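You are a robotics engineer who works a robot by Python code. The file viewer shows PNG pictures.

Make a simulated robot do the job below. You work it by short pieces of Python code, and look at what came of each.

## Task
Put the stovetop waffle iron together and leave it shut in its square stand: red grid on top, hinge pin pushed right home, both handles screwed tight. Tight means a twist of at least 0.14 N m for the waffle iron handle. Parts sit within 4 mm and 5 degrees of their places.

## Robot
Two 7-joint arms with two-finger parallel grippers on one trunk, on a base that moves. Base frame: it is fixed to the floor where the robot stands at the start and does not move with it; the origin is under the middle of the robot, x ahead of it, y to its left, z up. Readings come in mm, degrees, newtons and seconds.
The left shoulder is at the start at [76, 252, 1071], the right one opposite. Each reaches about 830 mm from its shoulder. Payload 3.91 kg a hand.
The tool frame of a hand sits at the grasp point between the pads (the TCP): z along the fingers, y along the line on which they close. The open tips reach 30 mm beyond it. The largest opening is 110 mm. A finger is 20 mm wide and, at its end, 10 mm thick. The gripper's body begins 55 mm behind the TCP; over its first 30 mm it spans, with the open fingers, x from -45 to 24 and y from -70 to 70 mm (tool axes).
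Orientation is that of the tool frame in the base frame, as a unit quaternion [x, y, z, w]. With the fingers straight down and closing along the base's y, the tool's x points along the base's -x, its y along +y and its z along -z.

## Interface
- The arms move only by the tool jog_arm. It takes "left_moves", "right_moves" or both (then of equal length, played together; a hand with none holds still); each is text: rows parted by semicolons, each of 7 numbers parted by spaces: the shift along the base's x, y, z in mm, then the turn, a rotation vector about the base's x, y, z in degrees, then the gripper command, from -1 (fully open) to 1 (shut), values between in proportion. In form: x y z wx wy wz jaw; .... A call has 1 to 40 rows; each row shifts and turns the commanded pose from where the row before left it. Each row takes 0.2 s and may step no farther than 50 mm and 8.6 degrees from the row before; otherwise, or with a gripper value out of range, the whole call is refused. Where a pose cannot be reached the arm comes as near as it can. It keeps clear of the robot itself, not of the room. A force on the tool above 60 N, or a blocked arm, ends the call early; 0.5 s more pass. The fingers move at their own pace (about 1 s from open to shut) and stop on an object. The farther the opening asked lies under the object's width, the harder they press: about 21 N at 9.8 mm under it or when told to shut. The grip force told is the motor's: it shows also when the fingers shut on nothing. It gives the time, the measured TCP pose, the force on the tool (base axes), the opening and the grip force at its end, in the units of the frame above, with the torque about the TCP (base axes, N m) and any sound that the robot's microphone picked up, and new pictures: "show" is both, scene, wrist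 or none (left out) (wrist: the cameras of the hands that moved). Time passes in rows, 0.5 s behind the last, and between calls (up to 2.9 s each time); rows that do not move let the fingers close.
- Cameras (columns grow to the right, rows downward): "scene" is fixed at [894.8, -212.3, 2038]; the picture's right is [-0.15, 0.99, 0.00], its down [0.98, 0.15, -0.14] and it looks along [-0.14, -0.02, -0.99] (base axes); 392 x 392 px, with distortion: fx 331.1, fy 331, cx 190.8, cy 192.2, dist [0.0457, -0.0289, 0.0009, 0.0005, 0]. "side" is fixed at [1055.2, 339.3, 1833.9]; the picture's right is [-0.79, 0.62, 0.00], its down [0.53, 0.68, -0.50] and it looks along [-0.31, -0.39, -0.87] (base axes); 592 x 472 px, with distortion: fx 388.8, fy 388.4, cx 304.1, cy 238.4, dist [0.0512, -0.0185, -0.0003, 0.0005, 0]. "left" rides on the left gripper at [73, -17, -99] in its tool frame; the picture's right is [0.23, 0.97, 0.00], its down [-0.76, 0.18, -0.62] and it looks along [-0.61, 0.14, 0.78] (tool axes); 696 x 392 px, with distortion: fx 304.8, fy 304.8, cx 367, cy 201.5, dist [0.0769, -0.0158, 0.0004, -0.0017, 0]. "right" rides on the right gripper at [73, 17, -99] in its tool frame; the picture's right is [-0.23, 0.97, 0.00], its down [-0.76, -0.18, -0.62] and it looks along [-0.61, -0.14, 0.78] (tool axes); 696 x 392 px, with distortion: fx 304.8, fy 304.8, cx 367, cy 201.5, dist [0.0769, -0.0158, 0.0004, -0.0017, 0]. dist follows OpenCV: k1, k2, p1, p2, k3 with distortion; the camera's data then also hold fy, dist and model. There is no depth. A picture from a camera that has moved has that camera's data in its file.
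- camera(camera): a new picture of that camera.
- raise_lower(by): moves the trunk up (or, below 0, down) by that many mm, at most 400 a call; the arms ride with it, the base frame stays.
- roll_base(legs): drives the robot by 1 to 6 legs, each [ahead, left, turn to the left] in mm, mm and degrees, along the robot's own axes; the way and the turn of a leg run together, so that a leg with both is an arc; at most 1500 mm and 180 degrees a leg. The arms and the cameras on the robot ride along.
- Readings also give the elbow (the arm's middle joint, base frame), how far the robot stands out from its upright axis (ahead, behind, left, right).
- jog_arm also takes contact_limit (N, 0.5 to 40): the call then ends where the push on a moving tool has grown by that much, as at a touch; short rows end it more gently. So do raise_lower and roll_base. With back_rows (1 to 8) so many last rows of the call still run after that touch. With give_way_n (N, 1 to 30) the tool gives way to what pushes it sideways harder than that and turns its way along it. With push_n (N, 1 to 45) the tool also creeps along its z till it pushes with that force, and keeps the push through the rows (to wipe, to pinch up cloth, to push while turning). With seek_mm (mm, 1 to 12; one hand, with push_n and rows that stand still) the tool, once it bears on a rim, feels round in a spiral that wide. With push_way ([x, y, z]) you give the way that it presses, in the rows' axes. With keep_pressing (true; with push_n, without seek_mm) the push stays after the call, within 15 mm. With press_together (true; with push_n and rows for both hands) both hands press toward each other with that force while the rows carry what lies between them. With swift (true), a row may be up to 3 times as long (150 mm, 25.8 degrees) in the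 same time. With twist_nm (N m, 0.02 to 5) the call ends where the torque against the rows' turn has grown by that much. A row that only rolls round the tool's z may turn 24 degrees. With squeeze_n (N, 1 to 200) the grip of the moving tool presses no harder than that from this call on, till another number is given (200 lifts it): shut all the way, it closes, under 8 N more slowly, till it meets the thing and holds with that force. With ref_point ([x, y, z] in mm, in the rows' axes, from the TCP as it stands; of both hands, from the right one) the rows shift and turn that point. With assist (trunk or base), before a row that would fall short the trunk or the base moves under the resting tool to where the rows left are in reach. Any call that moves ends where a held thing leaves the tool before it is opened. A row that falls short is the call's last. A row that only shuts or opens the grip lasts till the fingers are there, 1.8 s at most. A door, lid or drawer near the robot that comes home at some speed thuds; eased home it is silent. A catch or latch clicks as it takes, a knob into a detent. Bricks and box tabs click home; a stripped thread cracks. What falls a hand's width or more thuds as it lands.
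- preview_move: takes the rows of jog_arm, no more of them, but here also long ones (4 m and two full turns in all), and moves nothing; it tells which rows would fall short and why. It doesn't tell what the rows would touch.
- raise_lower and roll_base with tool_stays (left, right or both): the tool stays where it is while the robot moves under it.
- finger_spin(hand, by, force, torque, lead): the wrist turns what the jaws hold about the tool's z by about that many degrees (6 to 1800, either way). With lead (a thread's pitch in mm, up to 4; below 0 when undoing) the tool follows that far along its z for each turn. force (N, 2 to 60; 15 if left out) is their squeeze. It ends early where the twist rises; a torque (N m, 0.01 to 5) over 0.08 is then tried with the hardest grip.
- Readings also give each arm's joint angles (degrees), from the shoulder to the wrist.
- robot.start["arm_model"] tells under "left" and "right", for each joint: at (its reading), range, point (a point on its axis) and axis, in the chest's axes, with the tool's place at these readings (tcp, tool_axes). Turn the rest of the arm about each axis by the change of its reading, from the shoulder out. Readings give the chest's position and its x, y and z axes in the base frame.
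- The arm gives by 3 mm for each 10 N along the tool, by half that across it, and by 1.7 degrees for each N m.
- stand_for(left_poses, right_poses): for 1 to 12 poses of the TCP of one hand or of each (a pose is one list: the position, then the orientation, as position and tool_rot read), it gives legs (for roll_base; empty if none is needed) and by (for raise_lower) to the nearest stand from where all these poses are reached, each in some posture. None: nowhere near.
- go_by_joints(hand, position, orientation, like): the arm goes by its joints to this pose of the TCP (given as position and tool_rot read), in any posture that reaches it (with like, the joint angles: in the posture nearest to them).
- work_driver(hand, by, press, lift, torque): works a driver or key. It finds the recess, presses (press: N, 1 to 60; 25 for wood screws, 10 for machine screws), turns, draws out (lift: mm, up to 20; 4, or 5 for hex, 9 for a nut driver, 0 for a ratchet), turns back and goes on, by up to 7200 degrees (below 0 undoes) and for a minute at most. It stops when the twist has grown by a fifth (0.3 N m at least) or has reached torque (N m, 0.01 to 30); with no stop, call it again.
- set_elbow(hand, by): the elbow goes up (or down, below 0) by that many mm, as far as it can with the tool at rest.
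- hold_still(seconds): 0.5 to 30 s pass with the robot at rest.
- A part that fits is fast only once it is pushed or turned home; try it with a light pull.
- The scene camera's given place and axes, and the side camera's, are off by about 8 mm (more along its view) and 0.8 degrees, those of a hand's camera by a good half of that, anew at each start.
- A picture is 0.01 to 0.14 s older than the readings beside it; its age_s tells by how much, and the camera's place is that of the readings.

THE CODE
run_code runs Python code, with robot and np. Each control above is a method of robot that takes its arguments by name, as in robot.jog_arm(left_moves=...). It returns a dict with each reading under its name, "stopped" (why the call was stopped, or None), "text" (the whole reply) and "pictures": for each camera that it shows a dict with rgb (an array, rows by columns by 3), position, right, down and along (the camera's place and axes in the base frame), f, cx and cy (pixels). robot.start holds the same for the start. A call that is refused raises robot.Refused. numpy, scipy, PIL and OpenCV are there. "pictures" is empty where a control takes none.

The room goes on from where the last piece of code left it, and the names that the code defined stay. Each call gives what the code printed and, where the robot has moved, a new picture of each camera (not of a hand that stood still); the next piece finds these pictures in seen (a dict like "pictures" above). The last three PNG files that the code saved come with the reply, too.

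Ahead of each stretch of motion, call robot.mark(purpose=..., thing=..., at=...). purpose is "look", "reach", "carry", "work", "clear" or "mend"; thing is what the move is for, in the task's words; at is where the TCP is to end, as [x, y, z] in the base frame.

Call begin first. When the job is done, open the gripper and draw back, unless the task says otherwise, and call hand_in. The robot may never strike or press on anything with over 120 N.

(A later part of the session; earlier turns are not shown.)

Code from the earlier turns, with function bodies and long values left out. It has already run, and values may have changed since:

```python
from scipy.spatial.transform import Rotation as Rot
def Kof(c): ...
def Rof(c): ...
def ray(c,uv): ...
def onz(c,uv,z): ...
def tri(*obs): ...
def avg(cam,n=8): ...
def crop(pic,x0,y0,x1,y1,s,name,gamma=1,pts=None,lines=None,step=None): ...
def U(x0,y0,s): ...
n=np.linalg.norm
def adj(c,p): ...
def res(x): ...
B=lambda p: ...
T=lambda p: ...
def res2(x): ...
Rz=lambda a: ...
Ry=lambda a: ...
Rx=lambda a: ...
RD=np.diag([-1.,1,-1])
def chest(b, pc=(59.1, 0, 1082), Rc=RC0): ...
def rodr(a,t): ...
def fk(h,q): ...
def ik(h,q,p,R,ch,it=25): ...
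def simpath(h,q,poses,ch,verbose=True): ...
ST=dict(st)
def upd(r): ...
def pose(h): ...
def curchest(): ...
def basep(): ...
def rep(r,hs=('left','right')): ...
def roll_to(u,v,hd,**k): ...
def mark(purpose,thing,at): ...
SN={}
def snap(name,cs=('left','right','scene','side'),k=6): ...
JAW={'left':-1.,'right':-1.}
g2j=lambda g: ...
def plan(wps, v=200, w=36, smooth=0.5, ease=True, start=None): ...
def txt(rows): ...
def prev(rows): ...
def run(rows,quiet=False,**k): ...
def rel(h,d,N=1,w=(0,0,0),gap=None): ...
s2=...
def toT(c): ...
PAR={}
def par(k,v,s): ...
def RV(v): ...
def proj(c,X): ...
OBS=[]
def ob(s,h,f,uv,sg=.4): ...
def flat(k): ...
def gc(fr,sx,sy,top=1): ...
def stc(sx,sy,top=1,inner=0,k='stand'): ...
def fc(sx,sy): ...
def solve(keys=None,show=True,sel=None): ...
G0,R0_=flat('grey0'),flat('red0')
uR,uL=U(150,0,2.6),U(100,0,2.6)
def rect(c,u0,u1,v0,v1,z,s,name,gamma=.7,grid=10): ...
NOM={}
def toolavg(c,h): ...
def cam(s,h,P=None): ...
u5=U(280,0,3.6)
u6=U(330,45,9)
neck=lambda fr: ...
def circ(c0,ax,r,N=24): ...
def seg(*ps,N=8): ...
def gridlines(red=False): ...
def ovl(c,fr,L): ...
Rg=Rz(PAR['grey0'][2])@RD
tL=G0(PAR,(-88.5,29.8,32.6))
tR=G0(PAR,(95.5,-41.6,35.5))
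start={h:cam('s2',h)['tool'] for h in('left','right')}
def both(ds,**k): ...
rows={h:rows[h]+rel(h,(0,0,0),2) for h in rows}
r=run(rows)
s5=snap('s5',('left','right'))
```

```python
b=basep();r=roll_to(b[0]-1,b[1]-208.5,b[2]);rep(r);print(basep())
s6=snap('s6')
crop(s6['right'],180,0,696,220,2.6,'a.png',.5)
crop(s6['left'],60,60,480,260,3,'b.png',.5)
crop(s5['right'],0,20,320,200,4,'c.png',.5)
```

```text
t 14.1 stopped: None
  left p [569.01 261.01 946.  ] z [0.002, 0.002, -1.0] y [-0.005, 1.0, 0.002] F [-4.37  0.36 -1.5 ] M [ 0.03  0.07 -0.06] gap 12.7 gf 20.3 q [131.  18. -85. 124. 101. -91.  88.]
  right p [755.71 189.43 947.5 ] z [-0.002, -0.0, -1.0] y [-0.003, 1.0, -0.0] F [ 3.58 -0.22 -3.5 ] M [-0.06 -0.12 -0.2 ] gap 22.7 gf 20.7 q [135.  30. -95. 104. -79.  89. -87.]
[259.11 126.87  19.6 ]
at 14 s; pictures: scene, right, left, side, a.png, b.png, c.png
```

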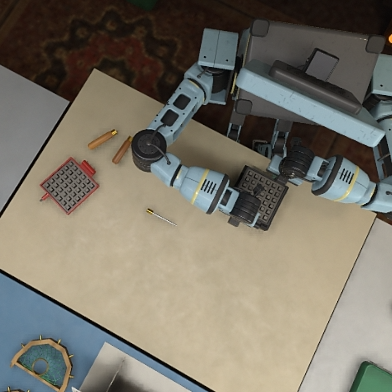

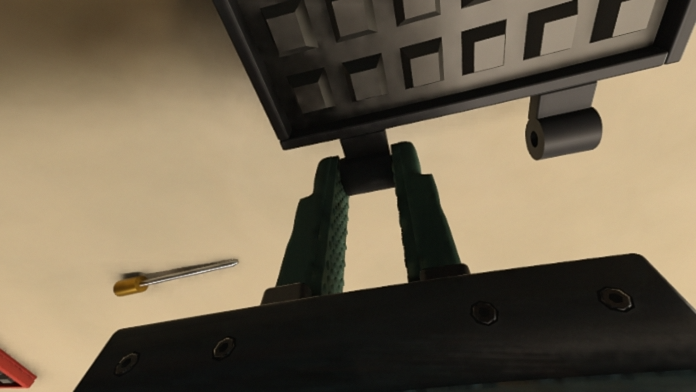

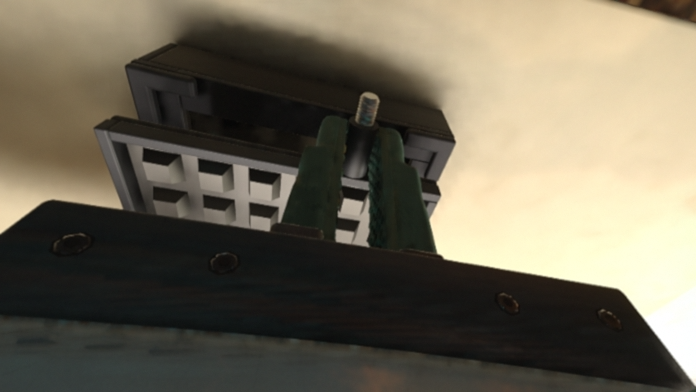

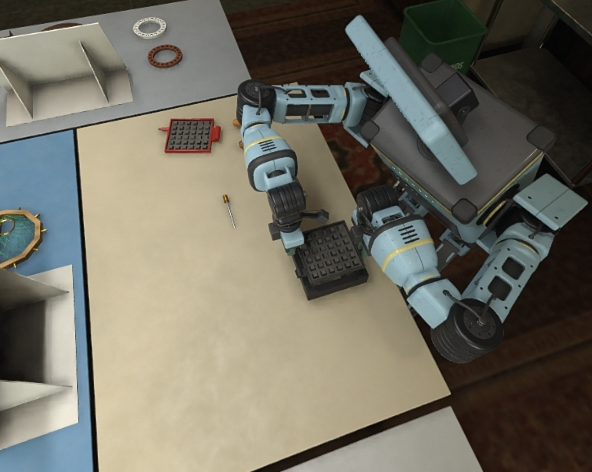

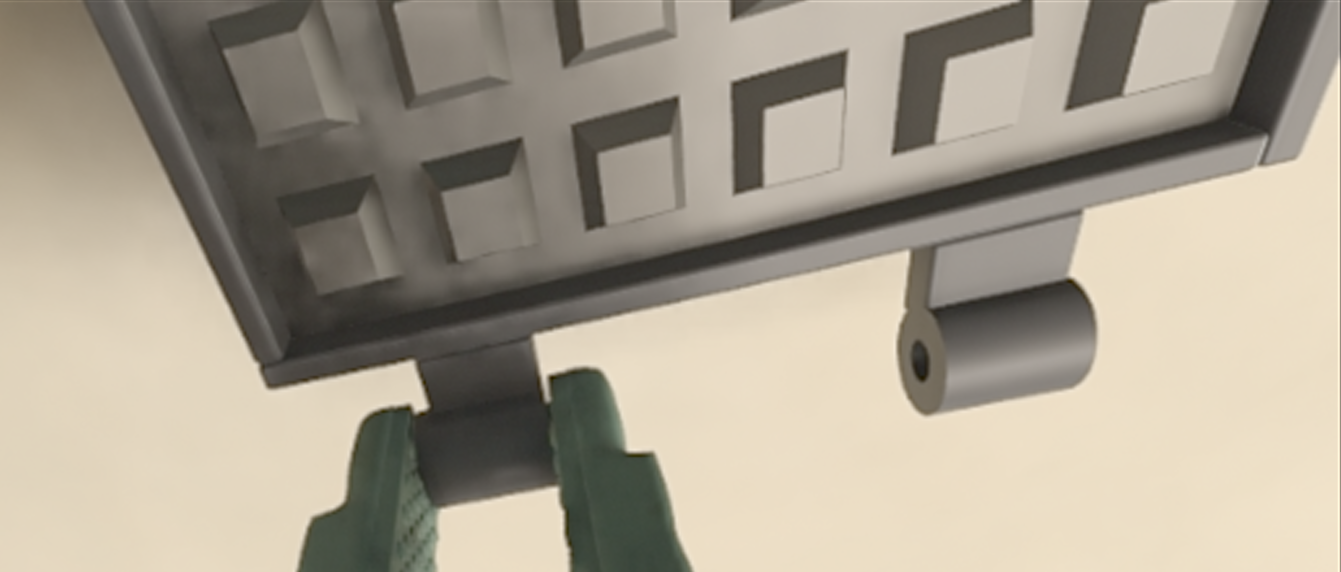

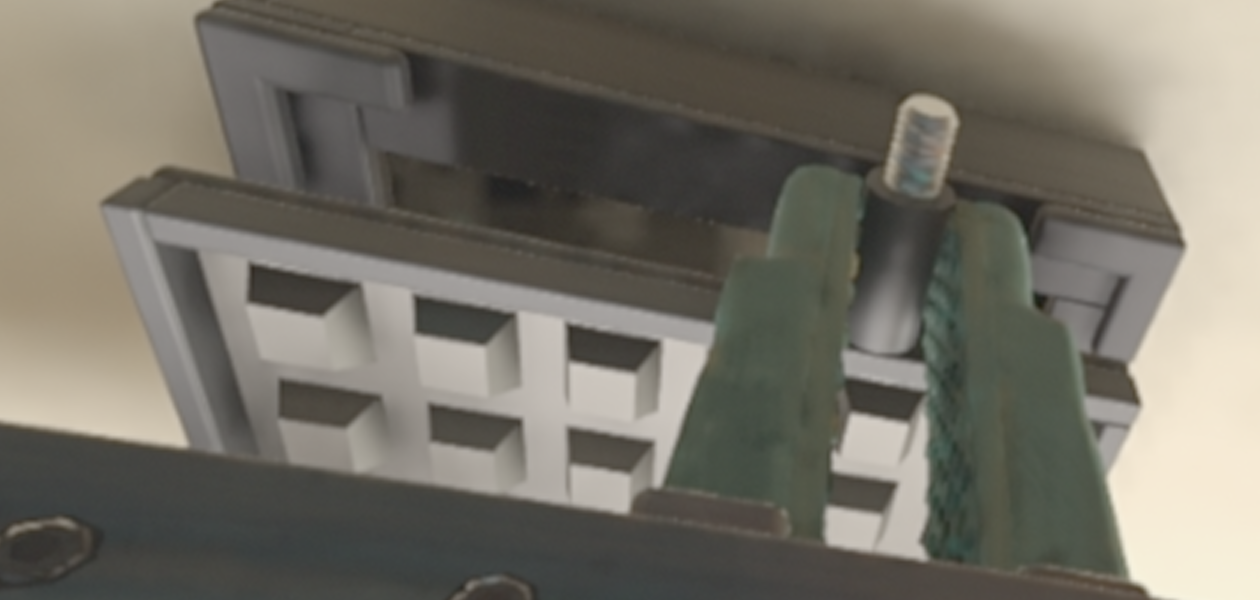

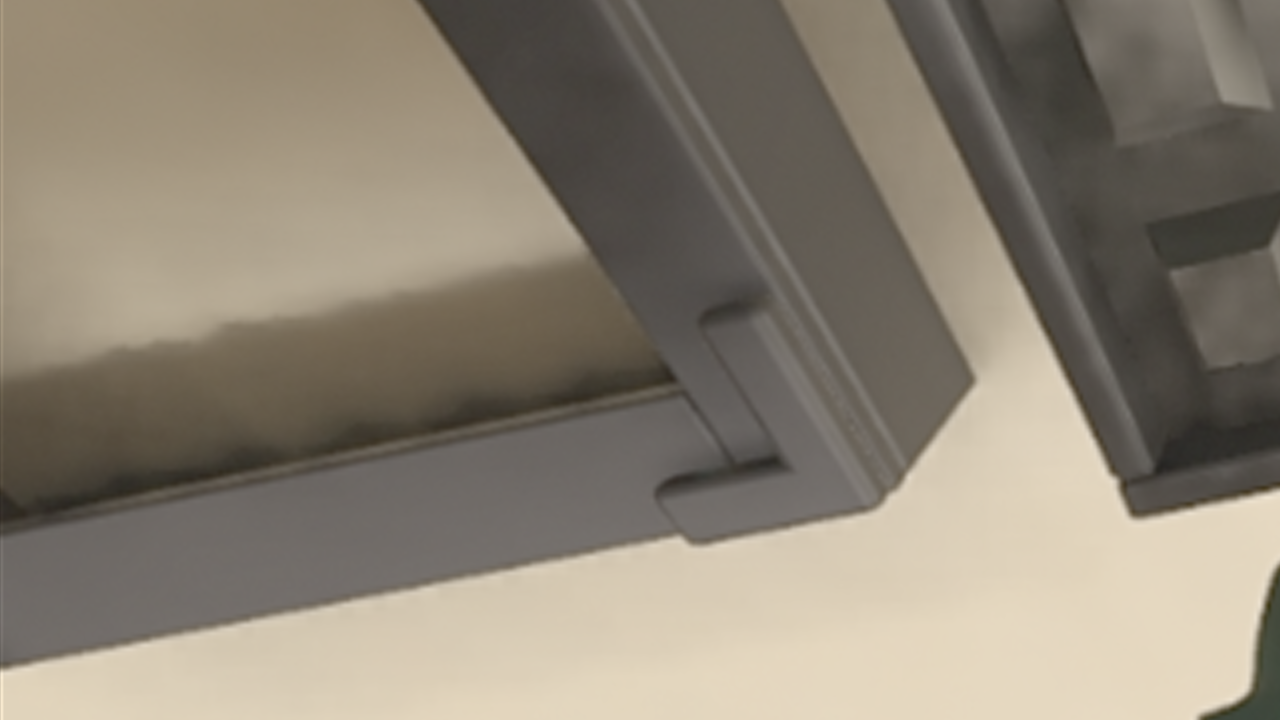

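```python
def free(k): return lambda P,x:RV(P[k][3:])@np.array(x,float)+P[k][:3]
par('grey6',[658,231,911,0,0,.4],[10,10,10,2,2,2]);G6=free('grey6')
par('grey5',[660,442,911,0,0,.4],[10,10,10,2,2,2]);G5=free('grey5')
par('grey4',PAR['grey0'],[.5,.5,.3]);G4=flat('grey4')
ua,ub,uc=U(180,0,2.6),U(60,60,3),U(0,20,4)
hole=lambda fr:(lambda P,c:fr(P,(P['K'][0],P['K'][2],P['G'][1])))
stud=lambda fr:(lambda P,c:fr(P,(-P['N'][0]-P['N'][3],P['N'][1],P['N'][2])))
for s,fr in(('s6',G6),('s5',G5),('s4',G4)):
    k=1 if s=='s6' else 2
    for f,xy in[(gc(fr,1,-1),(268,390)),(gc(fr,1,1),(1298,159)),(hole(fr),(920,360))]: ob(s,'right',f,ua(*xy),.5*k)
    for f,xy in[(gc(fr,-1,-1),(100,204)),(gc(fr,-1,1),(1142,404)),(gc(fr,-1,-1,0),(163,164)),(gc(fr,-1,1,0),(1129,364)),(neck(fr),(911,187)),(stud(fr),(929,108))]: ob(s,'left',f,ub(*xy),.5*k)
for f,xy in[(fc(1,-1),(412,405)),(fc(1,1),(550,376))]: ob('s6','right',f,ua(*xy),.7)
for f,xy in[(stc(-1,-1),(194,16)),(stc(-1,1),(1187,245)),(stc(-1,1,0),(1144,150)),(stc(-1,-1,1,1),(267,77)),(stc(-1,1,1,1),(1130,277))]: ob('s6','left',f,ub(*xy),.5)
ob('s6','left',stc(-1,-1,0),(176,42),.8)
for f,xy in[(stc(1,1),(874,510)),(stc(1,1,0),(977,380)),(stc(1,1,1,1),(790,470))]: ob('s5','right',f,uc(*xy),.5)
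solve()
def standlines():
    a,h,b,_=PAR['S'];return [seg((q,q,z),(q,-q,z),(-q,-q,z),(-q,q,z),(q,q,z)) for q,z in((a,0),(a,h),(b,h))]
def ovl(c,fr,L):
    o=[]
    for l in L:
        X=np.array([fr(PAR,x) for x in l]);q=(X-c['position'])@Rof(c).T;ok=q[:,2]>.5*n(q,axis=1);m=proj(c,X)
        o+=[m[i:i+2] for i in range(len(m)-1) if ok[i] and ok[i+1]]
    return o
c=cam('s6','left');crop(c,60,30,480,260,3,'b.png',.5,lines=ovl(c,G6,gridlines())+ovl(c,flat('stand'),standlines()))
```

```text
rms 0.9693758627409552 big [('s1', 'right', [488.8, 156.5], [1.4, 6.0]), ('s1', 'right', [448.8, 85.0], [2.2, 3.6]), ('s1', 'left', [232.7, 131.5], [-1.4, 3.5]), ('s6', 'left', [176.0, 42.0], [-4.6, 1.0])]
m_left [-6.51  5.69  1.66  0.07 -0.45 -0.09] +- [0.43 0.41 0.82 0.14 0.17 0.09]
m_right [ 3.57 -1.15  3.84 -0.46 -0.14 -0.12] +- [0.38 0.33 0.79 0.11 0.13 0.08]
m_scene [-5.23 -0.27 -1.23  0.31  0.44  0.25] +- [5.72 4.51 2.52 0.2  0.27 0.12]
m_side [-3.29  2.3  -1.76  0.1   0.19  0.07] +- [4.43 2.88 3.27 0.18 0.25 0.11]
zt [840.25] +- [0.91]
fin [ 9.14  0.97 29.66] +- [0.08 0.14 0.69]
G [74.69 12.59] +- [0.14 0.24]
S [85.09 45.44 76.99 42.  ] +- [0.19 0.46 0.19 4.  ]
grey0 [800.21 511.83   0.62] +- [0.5  0.45 0.11]
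stand [659.58 233.66   0.21] +- [0.42 0.41 0.11]
red0 [ 935.26 -374.26  163.  ] +- [1.62 1.63 0.3 ]
K [94.11 14.   30.24 50.   11.  ] +- [0.23 2.   0.17 1.   3.  ]
N [100.65  29.93   6.82  11.63] +- [0.42 0.26 0.88 0.24]
grey6 [659.9  231.41 912.55  -0.08   0.69   0.27] +- [0.49 0.38 0.94 0.27 0.3  0.16]
grey5 [660.41 442.85 911.6    0.04   0.53   0.42] +- [0.5  0.45 0.98 0.37 0.38 0.2 ]
grey4 [800.5  512.3    0.58] +- [0.38 0.36 0.14]
at 14 s; pictures: b.png
```

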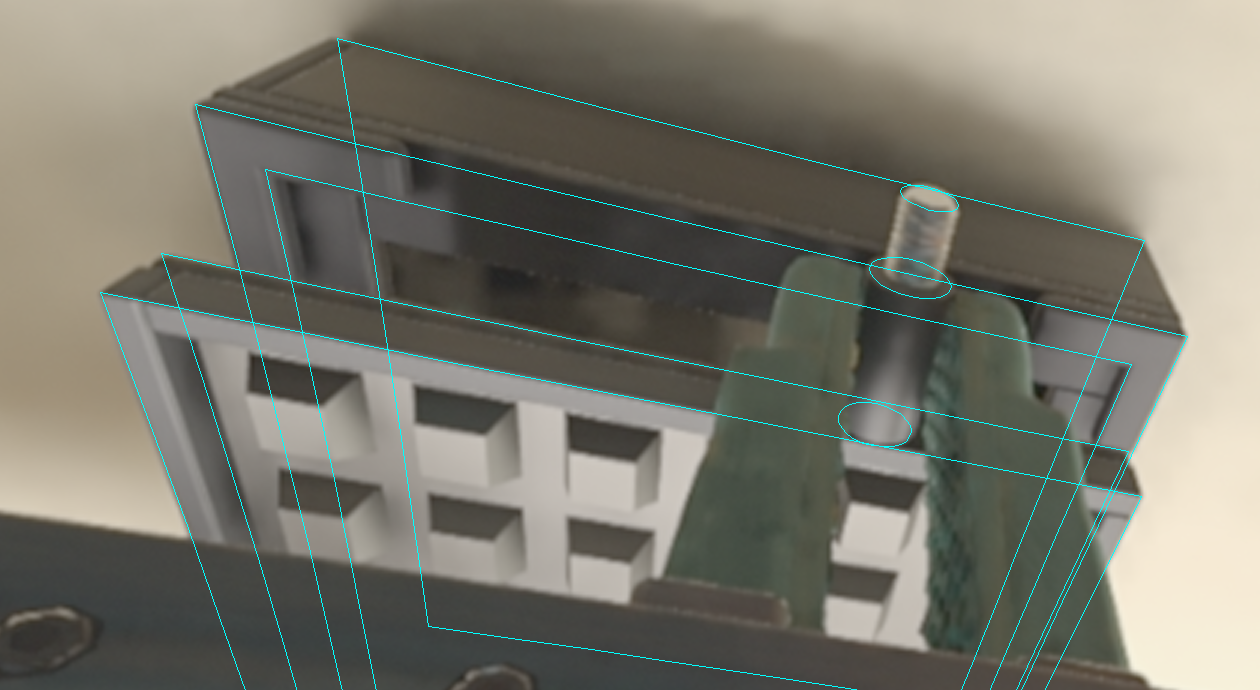

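```python
rows={h:rel(h,(-.3,2.4,-15+(1 if h=='right' else -1)),3)+rel(h,(0,0,-21),6) for h in('left','right')}
mark('carry','grey grid',(569,263,912))
r=run(rows,contact_limit=5)
s7=snap('s7')
crop(s7['left'],60,30,480,260,3,'b.png',.5)
crop(s7['right'],180,0,696,220,2.6,'a.png',.5)
```

```text
t 16.6 stopped: stopped in row 9 (left hand): the force on the tool changed by as much as was asked; the commanded pose now lies on the row's line, as far along as the tool got
  TEXT ["left joints allow a turn about the tool's z of: [260.0, -80.0]", "right joints allow a turn about the tool's z of: [260.0, -80.0]", "stopped in row 9 (left hand): the force on the tool changed by as much as was asked; the commanded pose now lies on the row's line, as far along as the tool got"]
  left p [570.66 262.34 913.  ] z [0.004, 0.001, -1.0] y [-0.005, 1.0, 0.001] F [-0.75 -0.58 -2.8 ] M [-0.03  0.01 -0.05] gap 12.7 gf 20.8 q [128.  18. -89. 126.  96. -89.  88.]
  right p [755.34 190.78 916.  ] z [-0.002, -0.0, -1.0] y [-0.007, 1.0, -0.0] F [ 0.29 -0.22 -2.4 ] M [ 0.03 -0.15 -0.06] gap 22.7 gf 21.0 q [132.  30. -96. 104. -82.  87. -87.]
at 17 s; pictures: scene, right, left, side, b.png, a.png
```

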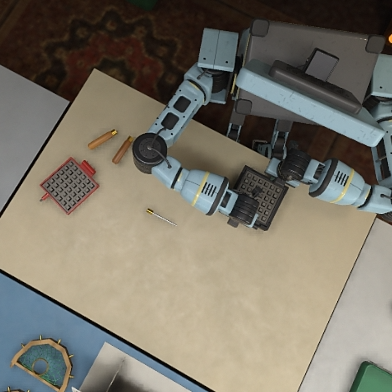

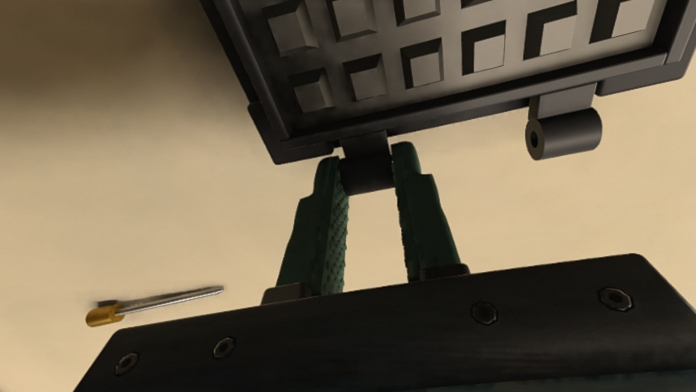

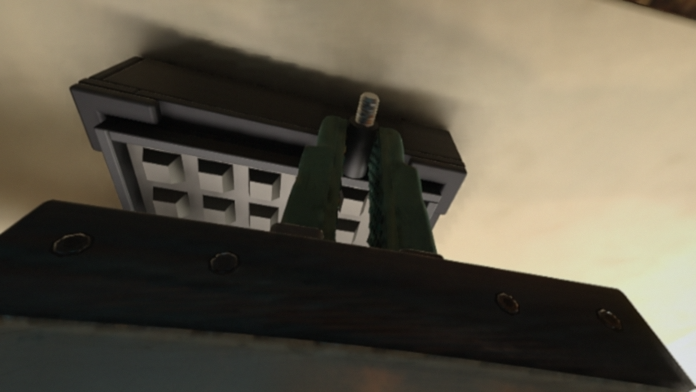

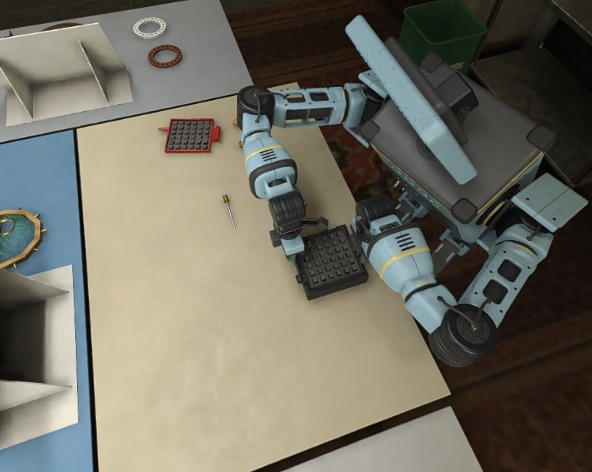

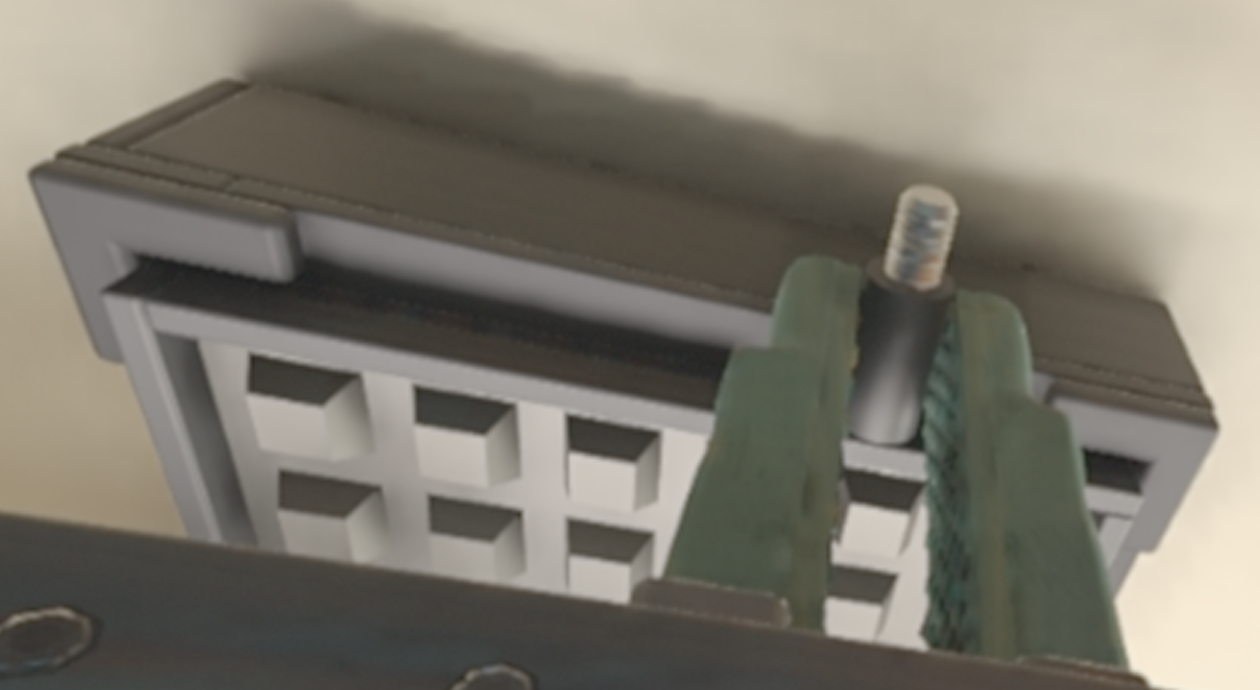

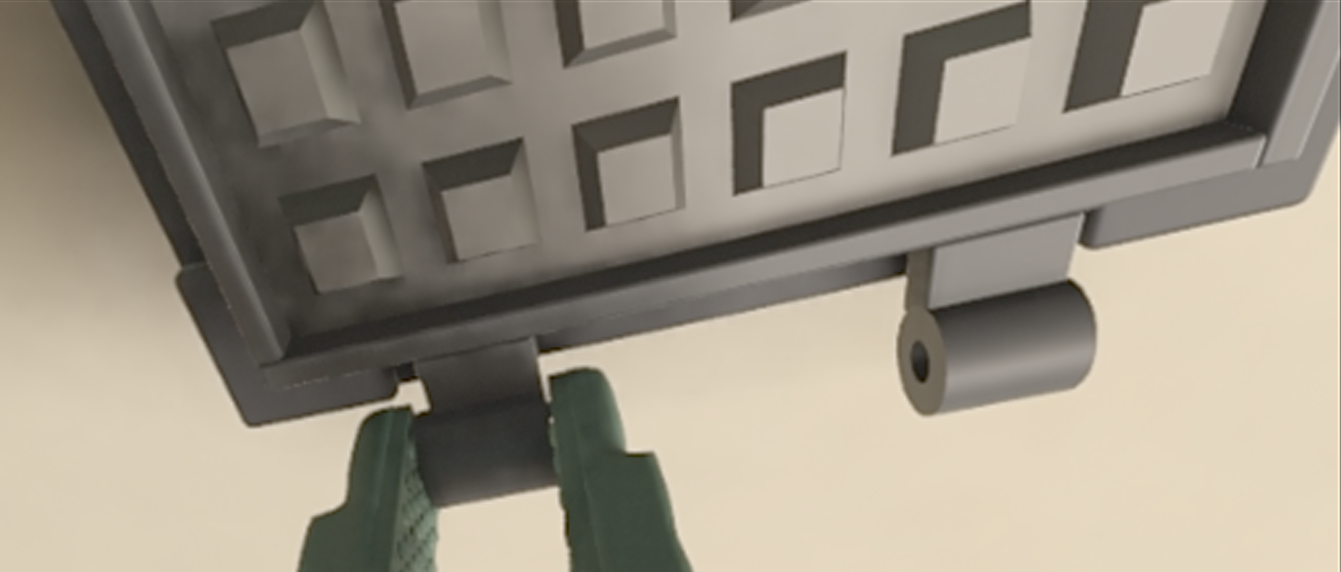

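```python
def H(p,R): M=np.eye(4);M[:3,:3]=R;M[:3,3]=p;return M
def pr(M): return M[:3,3].copy(),M[:3,:3].copy()
def about(p,R): return H(np.array(p)-R@np.array(p),R)
Hred0=H(R0_(PAR,(0,0,0)),Rz(PAR['red0'][2]))
def graspR(flip): return H((90,0,33),(np.eye(3) if flip else Rz(180))@RD)   # in red frame
def graspL(beta,camface=True):
    b=np.radians(beta);z=np.array([np.cos(b),0,np.sin(b)]);x=np.array([-np.sin(b),0,np.cos(b)])*(1 if camface else -1)
    return H(np.array([-90.5,30,6.8])-z*21,np.array([x,np.cross(z,x),z]).T)
def tiltR(a): return Hred0@about((0,75,0),Rx(-a))
def hand_over(p,yaw,roll):
    R=Rz(yaw)@Ry(-roll)@Rz(180)@Rx(-90); return H(np.array(p)-R@np.array([90,0,12.6]),R)
Hgrey=H((660,233.3,880.3),Rz(.25))
def lay(phi,dx=0,dz=0):
    R=Ry(phi)@Rx(180);return Hgrey@H(np.array([94.1+dx,0,12.6+dz])-R@np.array([94.1,0,12.6]),R)
qL,qR=ST['left_joint angles'],ST['right_joint angles']
for b,flip,roll,pp,yaw in [((190,-80,0),0,80,(740,-200,960),0),((190,-80,0),1,120,(790,-200,960),0),((200,-120,19.5),1,120,(790,-100,960),10)]:
    ch=chest(b);g=graspR(flip);print(b,flip)
    up=H((0,0,80),np.eye(3))
    pre=[pr(up@Hred0@H((90,0,33),Rz(90)@RD))] if flip else []
    simpath('right',qR,pre+[pr(up@Hred0@g),pr(Hred0@g),pr(tiltR(35)@g),pr(tiltR(68)@g),pr(hand_over(pp,yaw,roll)@g)],ch)
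    simpath('left',qL,[pr(hand_over(pp,yaw,roll)@graspL(20)),pr(H((0,-150,40),np.eye(3))@lay(80)@graspL(20))],ch)
```

```text
(190, -80, 0) 0
right [ 849. -348.  953.] [ 132.   29.  -96.   59.  -82.   93. -134.] err 0.1 0.0 max 0.1 elb [ 567. -470. 1121.] wr [ 849. -348. 1143.] d 588
right [ 849. -348.  873.] [ 125.   30.  -98.   60.  -85.   86. -133.] err 0.0 0.0 max 0.0 elb [ 568. -474. 1083.] wr [ 849. -348. 1063.] d 583
right [ 840. -379.  910.] [ 117.   48.  -83.   69.  -66.   72. -147.] err 0.0 0.0 max 0.0 elb [ 509. -561. 1055.] wr [ 808. -483. 1066.] d 563
right [ 827. -422.  922.] [ 100.   55.  -66.   63.  -37.   69. -172.] err 0.0 0.0 max 0.0 elb [ 467. -591. 1004.] wr [ 775. -591.  993.] d 576
right [ 740. -220.  960.] [  67.   28.   -0.  122.  -82.   86. -172.] err 131.6 28.7 max 160.3 elb [ 461. -486.  848.] wr [ 619. -422. 1106.] d 365
left [ 804. -187. 1152.] [ 142.  -17.  -63.   19.   99. -104.  138.] err 35.8 4.2 max 40.0 elb [ 554.   50. 1190.] wr [ 794.  -99. 1313.] d 641
left [ 732.   54. 1136.] [ 165.   15. -122.   65.  141. -101.   41.] err 0.0 0.0 max 33.5 elb [ 516.  233. 1284.] wr [ 765.   54. 1324.] d 571
(190, -80, 0) 1
right [ 849. -348.  953.] [ 133.   29. -100.   59.  -79.   92.  -44.] err 0.0 0.0 max 0.0 elb [ 566. -469. 1129.] wr [ 849. -348. 1143.] d 588
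right [ 849. -348.  953.] [ 135.   29. -105.   59.  -76.   90.   45.] err 0.1 0.0 max 0.1 elb [ 565. -467. 1137.] wr [ 849. -348. 1143.] d 588
right [ 849. -348.  873.] [ 129.   30. -106.   60.  -78.   82.   46.] err 0.0 0.0 max 0.0 elb [ 569. -471. 1100.] wr [ 849. -348. 1063.] d 583
right [ 840. -379.  910.] [122.  48. -91.  69. -60.  69.  31.] err 0.0 0.0 max 0.0 elb [ 509. -561. 1071.] wr [ 808. -483. 1066.] d 562
right [ 827. -422.  922.] [105.  56. -75.  63. -31.  67.   5.] err 0.0 0.0 max 0.0 elb [ 467. -593. 1018.] wr [ 775. -591.  993.] d 576
right [ 790. -220.  960.] [  85.   37.  -47.   76.  -37.   65. -109.] err 0.0 0.0 max 0.0 elb [ 502. -516.  924.] wr [ 790. -410.  960.] d 541
left [ 716. -187. 1148.] [146.   4. -79.  83.  87. -80. 167.] err 0.0 0.0 max 0.0 elb [ 569.  168. 1213.] wr [ 627. -122. 1303.] d 520
left [ 732.   54. 1136.] [ 149.   19.  -91.   65.  119. -114.   52.] err 0.0 0.0 max 0.0 elb [ 555.  254. 1219.] wr [ 765.   54. 1324.] d 571
(200, -120, 19.5) 1
right [ 849. -348.  953.] [ 139.   63. -102.   89.  -82.   94.  -28.] err 0.0 0.0 max 0.0 elb [ 611. -543. 1118.] wr [ 849. -348. 1143.] d 499
right [ 849. -348.  953.] [ 141.   63. -104.   89.  -81.   93.   62.] err 0.0 0.0 max 0.0 elb [ 610. -542. 1122.] wr [ 849. -348. 1143.] d 499
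right [ 849. -348.  873.] [ 133.   64. -107.   90.  -85.   83.   62.] err 0.0 0.0 max 0.0 elb [ 613. -544. 1098.] wr [ 849. -348. 1063.] d 494
right [ 840. -379.  910.] [ 130.   83. -100.   95.  -64.   63.   42.] err 0.0 0.0 max 0.0 elb [ 530. -617. 1076.] wr [ 808. -483. 1066.] d 477
right [ 827. -422.  922.] [ 123.   93. -105.   89.  -18.   55.   -1.] err 0.0 0.0 max 0.0 elb [ 479. -643. 1064.] wr [ 775. -591.  993.] d 499
right [ 794. -120.  960.] [ 113.   60.  -98.   93.    8.   48. -140.] err 0.0 0.0 max 0.0 elb [ 625. -527. 1040.] wr [ 827. -307.  960.] d 484
left [ 715. -100. 1148.] [146.  -1. -77.  82.  89. -78. 163.] err 0.0 0.0 max 0.0 elb [ 482.  212. 1213.] wr [ 615.  -52. 1303.] d 524
left [ 732.   54. 1136.] [ 154.  -14. -113.   28.  135. -114.   22.] err 0.2 0.0 max 0.2 elb [ 482.  136. 1229.] wr [ 764.   54. 1324.] d 636
at 17 s; pictures: none, as the robot has not moved
```

```python
mark('clear','grey grid',(570,263,1000))
rows={'left':rel('left',(0,0,-.8),1)+rel('left',(0,0,0),1,gap=24),'right':rel('right',(0,0,-.8),1)+rel('right',(0,0,0),1,gap=34)}
JAW['left'],JAW['right']=g2j(24),g2j(34)
r2=plan({'left':[(pose('left')[0]+[0,0,25],None,None),((585,300,1010),None,40)],'right':[(pose('right')[0]+[0,0,25],None,None),((765,150,1000),Rz(-20)@RD,60)]},v=[80,180])
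rows={h:rows[h]+r2[h] for h in rows}
print(prev(rows));r=run(rows)
s8=snap('s8')
mark('reach','red grid',R0_(PAR,(90,0,33)))
r=roll_to(200,-100,10);rep(r);print(basep())
s9=snap('s9')
crop(s8['left'],100,0,550,280,2.6,'a.png',.6)
crop(s8['right'],246,0,696,280,2.6,'b.png',.6)
```

```text
every row is in reach
t 19.1 stopped: None
  TEXT ["left joints allow a turn about the tool's z of: [250.0, -100.0]", "right joints allow a turn about the tool's z of: [250.0, -100.0]"]
  left p [ 587.04  303.25 1008.8 ] z [0.009, -0.003, -1.0] y [-0.013, 1.0, -0.003] F [0.59 0.42 0.7 ] M [-0.02 -0.02  0.  ] gap 38.7 gf 0.0 q [135.  24. -79. 120. 108. -98.  80.]
  right p [ 764.75  152.53 1000.7 ] z [0.004, 0.006, -1.0] y [0.34, 0.94, 0.007] F [-0.09 -0.03 -0.4 ] M [ 0.    0.02 -0.01] gap 60.5 gf 0.0 q [140.  35. -93. 105. -74.  93. -71.]
t 21.6 stopped: None
  left p [ 550.49   23.61 1009.7 ] z [0.004, -0.004, -1.0] y [0.152, 0.988, -0.003] F [ 0.63  0.01 -0.6 ] M [ 0.01  0.03 -0.02] gap 38.7 gf 0.0 q [135.  24. -79. 120. 108. -98.  80.]
  right p [ 701.42 -151.24 1001.8 ] z [0.003, 0.008, -1.0] y [0.491, 0.871, 0.008] F [-0.01  0.63 -0.2 ] M [ 0.    0.02 -0.01] gap 60.5 gf 0.0 q [140.  35. -93. 105. -74.  94. -71.]
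[202.21 -94.1    9.8 ]
at 22 s; pictures: scene, right, left, side, a.png, b.png
```

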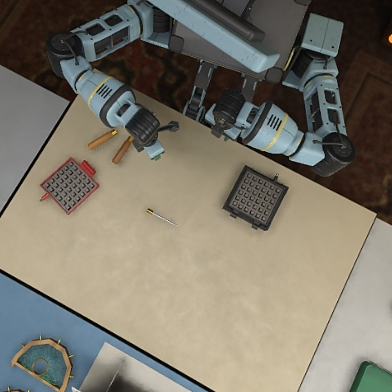

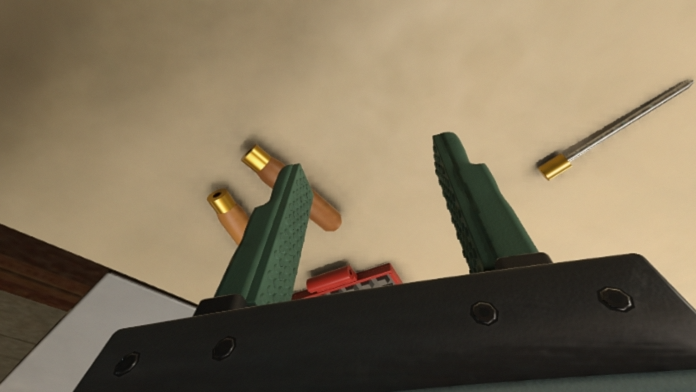

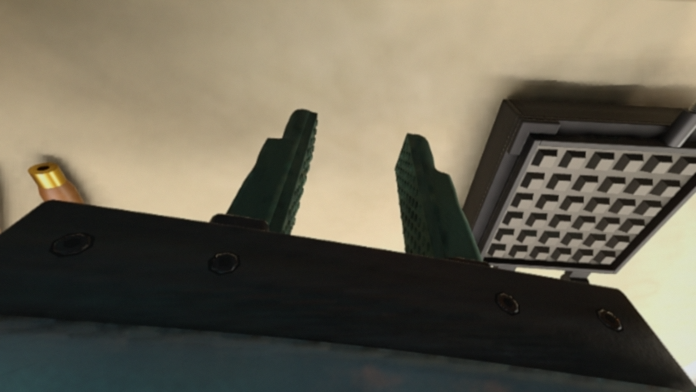

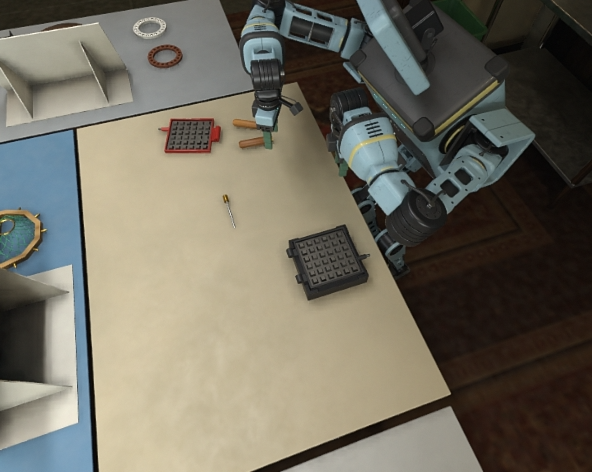

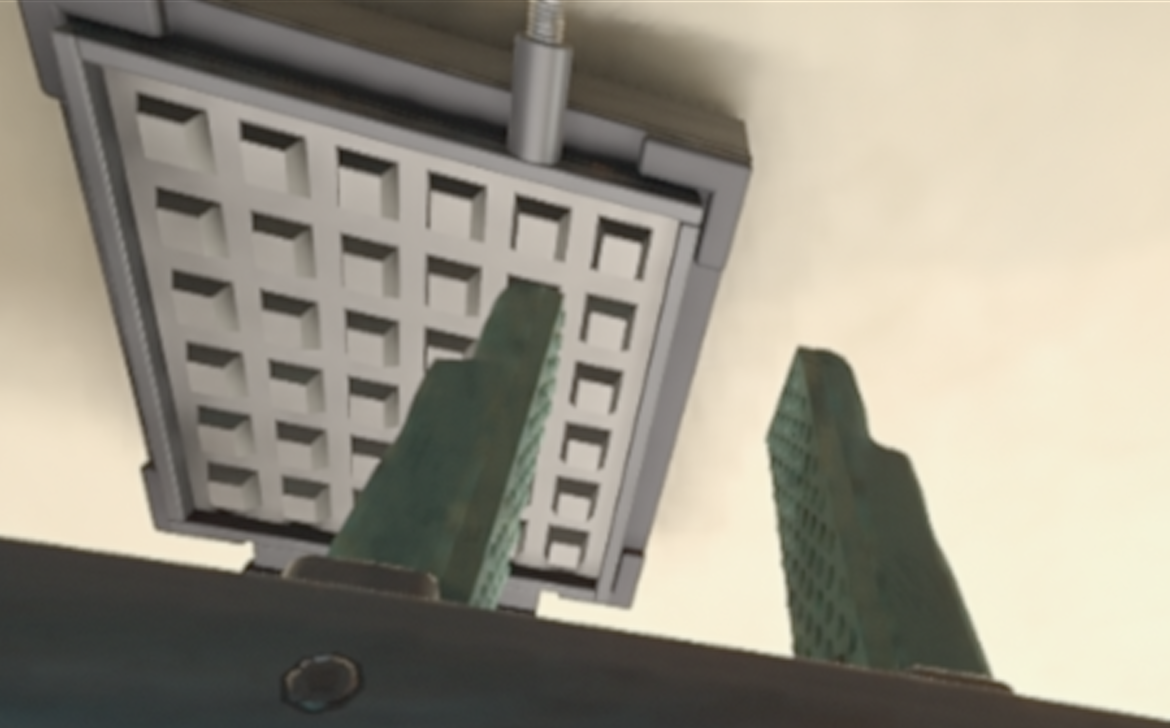

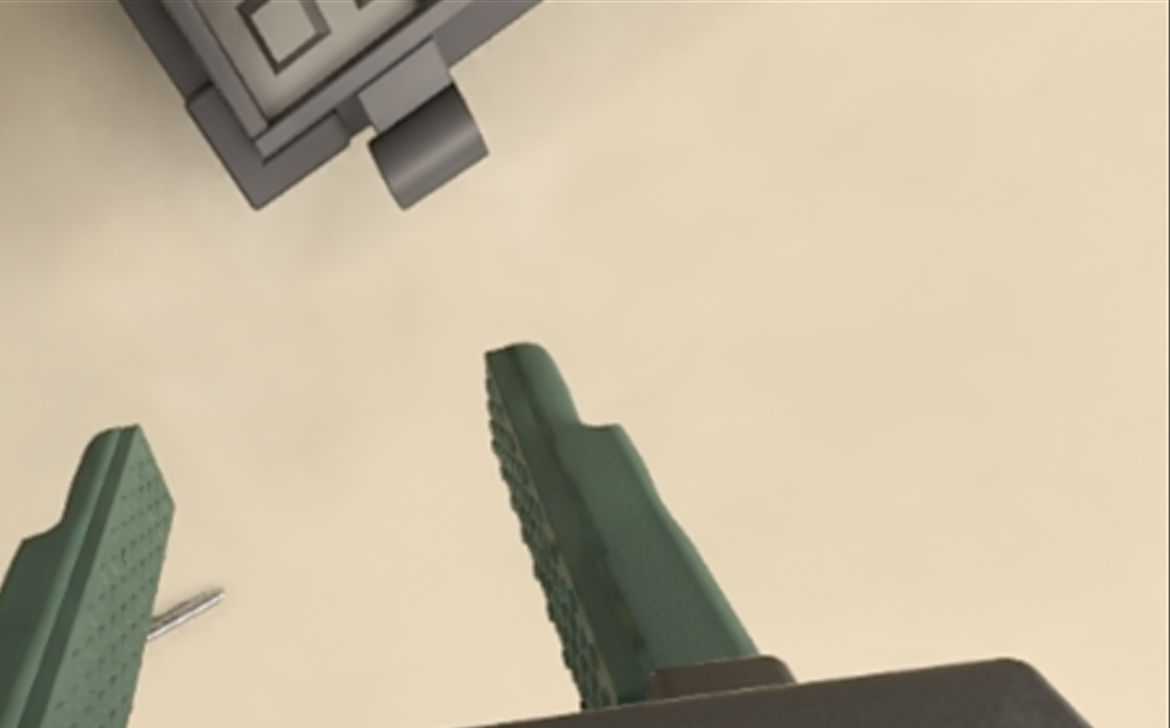

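```python
def longrows(h,poses):
    p0,R0=pose(h);o=[]
    for p,R in poses:
        o.append(np.r_[np.array(p)-p0,np.degrees(Rot.from_matrix(R@R0.T).as_rotvec()),JAW[h]]);p0,R0=np.array(p),R
    return o
TR=lambda d:H(d,np.eye(3))
g=graspR(1);ch=curchest()
for roll,pp,yaw in [(125,(770,-230,975),-20),(125,(770,-220,975),-40)]:
    PR=[((800,-270,960),Rz(-115)@RD),pr(TR((0,0,45))@Hred0@g),pr(Hred0@g),pr(tiltR(35)@g),pr(tiltR(68)@g),pr(hand_over(pp,yaw,roll)@g)]
    PL=[pr(hand_over(pp,yaw,roll)@graspL(20)@TR((0,0,-60))),pr(hand_over(pp,yaw,roll)@graspL(20)),pr(TR((0,-150,30))@lay(80)@graspL(20))]
    simpath('right',ST['right_joint angles'],PR,ch);simpath('left',ST['left_joint angles'],PL,ch)
    print(prev({'right':longrows('right',PR)}));print(prev({'left':longrows('left',PL)}))
    print(prev({'right':longrows('right',PR+[PR[-1]]*2),'left':longrows('left',[pose('left')]*6+PL[:2])}))
crop(s9['right'],190,130,420,310,5,'a.png',.7)
crop(s9['right'],525,70,696,190,7,'b.png',.7)
```

```text
right [ 800. -270.  960.] [ 140.   45. -103.   91.  -78.   90.  -11.] err 0.0 0.0 max 0.3 elb [ 595. -501. 1143.] wr [ 800. -270. 1150.] d 492
right [ 849. -348.  918.] [ 137.   48. -109.   79.  -78.   85.   55.] err 0.1 0.0 max 0.1 elb [ 590. -515. 1128.] wr [ 849. -348. 1108.] d 533
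right [ 849. -348.  873.] [ 133.   48. -110.   79.  -80.   80.   56.] err 0.0 0.0 max 0.0 elb [ 593. -514. 1110.] wr [ 849. -348. 1063.] d 532
right [ 840. -379.  910.] [127.  67. -99.  85. -60.  64.  37.] err 0.0 0.0 max 0.0 elb [ 521. -595. 1082.] wr [ 808. -483. 1066.] d 514
right [ 827. -422.  922.] [110.  77. -89.  79. -20.  59.   0.] err 0.0 0.0 max 0.0 elb [ 474. -624. 1051.] wr [ 775. -591.  993.] d 532
right [ 763. -249.  975.] [  83.   76.  -63.  113.    1.   25. -140.] err 0.0 0.0 max 0.0 elb [ 464. -625. 1014.] wr [ 698. -428.  975.] d 405
left [ 666. -157. 1202.] [150.   5. -74.  86. 100. -73. 144.] err 0.0 0.0 max 0.0 elb [ 518.  217. 1236.] wr [ 592.  -60. 1349.] d 508
left [ 690. -187. 1156.] [146.   1. -78.  84.  96. -69. 144.] err 0.0 0.0 max 0.0 elb [ 532.  193. 1215.] wr [ 616.  -91. 1302.] d 517
left [ 732.   54. 1126.] [ 147.    6.  -89.   55.  116. -115.   45.] err 0.0 0.0 max 0.0 elb [ 529.  226. 1213.] wr [ 765.   54. 1313.] d 596
every row is in reach
left hand would fall short: row 1, 2, 3 (row 1: the arm would meet the other arm; short by 73.0 mm and 20.0 degrees; another posture of the arm reaches the last pose; with assist the robot looks for a place from which the rows are in reach)
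every row is in reach
right [ 800. -270.  960.] [ 140.   45. -103.   91.  -78.   90.  -11.] err 0.0 0.0 max 0.3 elb [ 595. -501. 1143.] wr [ 800. -270. 1150.] d 492
right [ 849. -348.  918.] [ 137.   48. -109.   79.  -78.   85.   55.] err 0.1 0.0 max 0.1 elb [ 590. -515. 1128.] wr [ 849. -348. 1108.] d 533
right [ 849. -348.  873.] [ 133.   48. -110.   79.  -80.   80.   56.] err 0.0 0.0 max 0.0 elb [ 593. -514. 1110.] wr [ 849. -348. 1063.] d 532
right [ 840. -379.  910.] [127.  67. -99.  85. -60.  64.  37.] err 0.0 0.0 max 0.0 elb [ 521. -595. 1082.] wr [ 808. -483. 1066.] d 514
right [ 827. -422.  922.] [110.  77. -89.  79. -20.  59.   0.] err 0.0 0.0 max 0.0 elb [ 474. -624. 1051.] wr [ 775. -591.  993.] d 532
right [ 757. -236.  975.] [105.  78. -91. 128. -59. -16. -78.] err 0.0 0.0 max 0.1 elb [ 464. -629. 1043.] wr [ 635. -381.  975.] d 336
left [ 698. -116. 1202.] [143.   8. -69.  77. 111. -77. 112.] err 0.0 0.0 max 0.0 elb [ 531.  239. 1202.] wr [ 661.    0. 1349.] d 537
left [ 709. -152. 1156.] [140.   4. -72.  77. 107. -72. 113.] err 0.0 0.0 max 0.0 elb [ 543.  217. 1182.] wr [ 673.  -36. 1302.] d 537
left [ 732.   54. 1126.] [ 147.    6.  -90.   55.  117. -114.   44.] err 0.0 0.0 max 0.0 elb [ 528.  226. 1215.] wr [ 765.   54. 1313.] d 596
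every row is in reach
left hand would fall short: row 1, 2, 3 (row 1: the arm would meet the other arm; short by 66.0 mm and 15.0 degrees; another posture of the arm reaches the last pose; with assist the robot looks for a place from which the rows are in reach)
every row is in reach
at 22 s; pictures: scene, side, a.png, b.png
```

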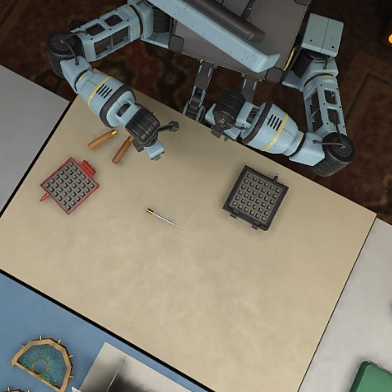

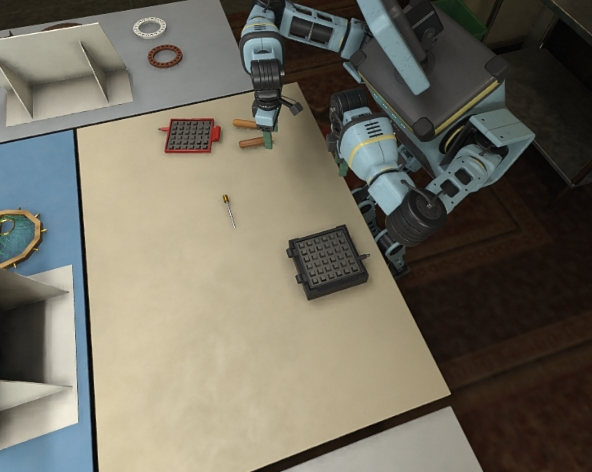

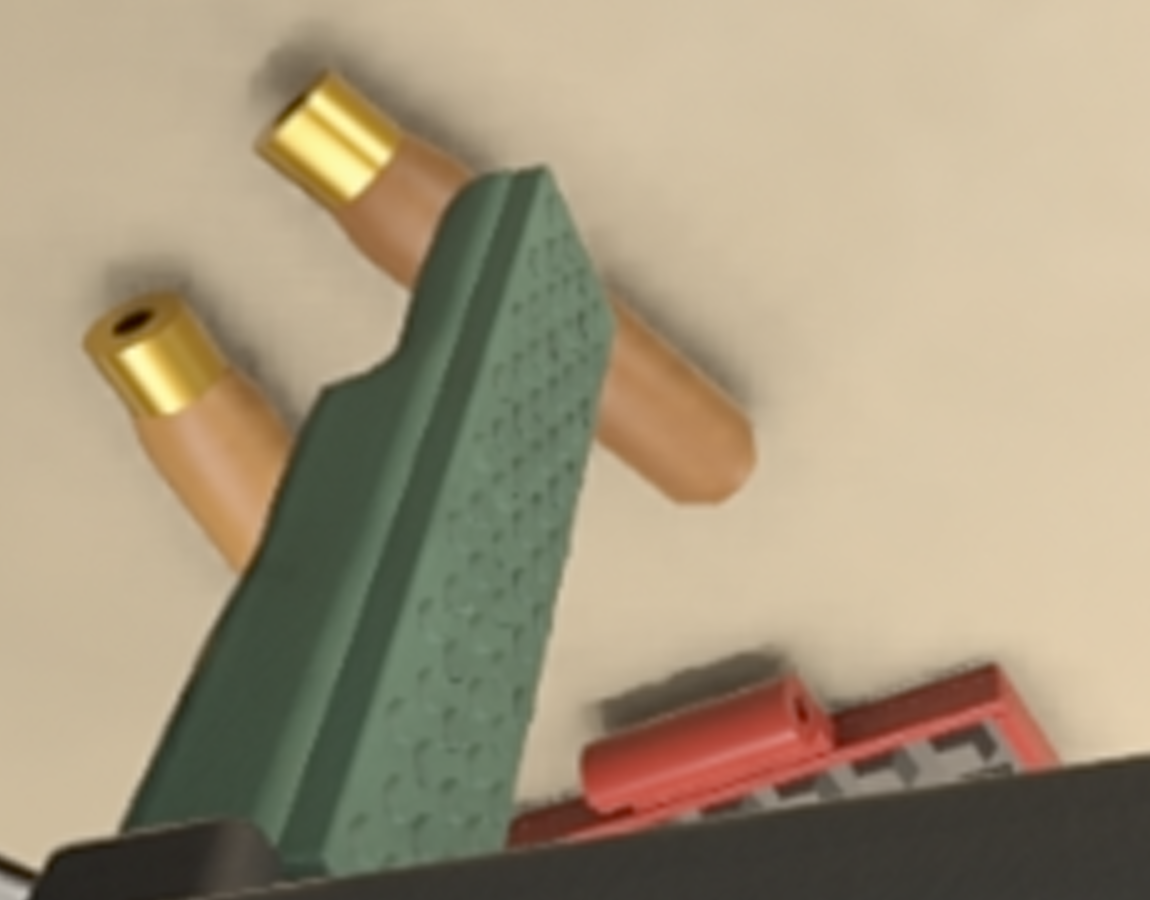

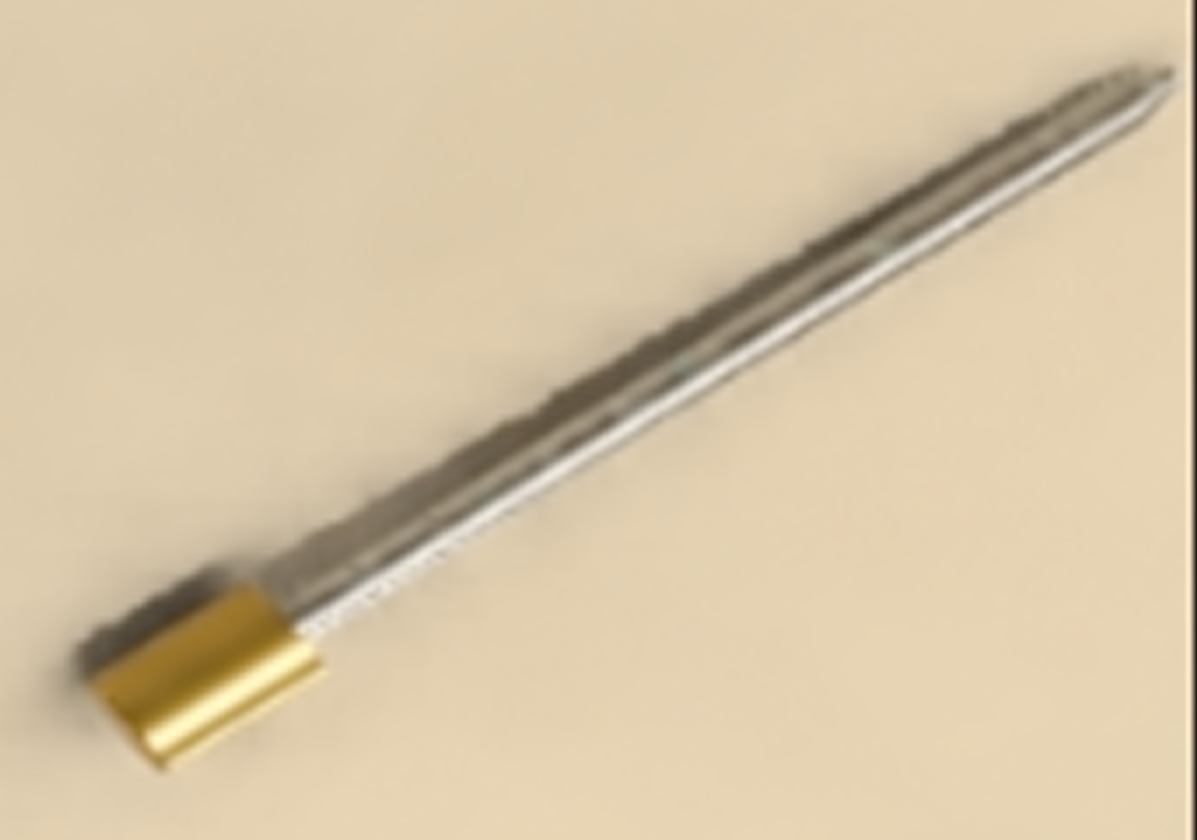

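```python
Rt=pr(Hred0@g)[1]
rows=plan({'right':[((785,-262,975),Rz(-113)@RD,80),(pr(TR((0,0,45))@Hred0@g)[0],Rt,85)]},w=41)
print(len(rows['right']),prev(rows))
mark('reach','red grid',R0_(PAR,(90,0,33)))
r=run(rows);s10=snap('s10',('right',))
c=cam('s10','right');crop(c,130,0,630,280,2.6,'a.png',.7,lines=ovl(c,R0_,gridlines(True)));crop(c,130,0,630,280,2.6,'b.png',.7)
```

```text
23 every row is in reach
t 26.7 stopped: None
  TEXT ["right joints allow a turn about the tool's z of: [120.0, -220.0]"]
  right p [ 847.1  -348.74  916.5 ] z [-0.004, -0.0, -1.0] y [-0.292, -0.956, 0.001] F [ 0.64 -0.3   0.  ] M [0.01 0.01 0.01] gap 83.7 gf 0.1 q [ 136.   48. -108.   79.  -79.   86.   55.]
at 27 s; pictures: scene, right, side, a.png, b.png
```

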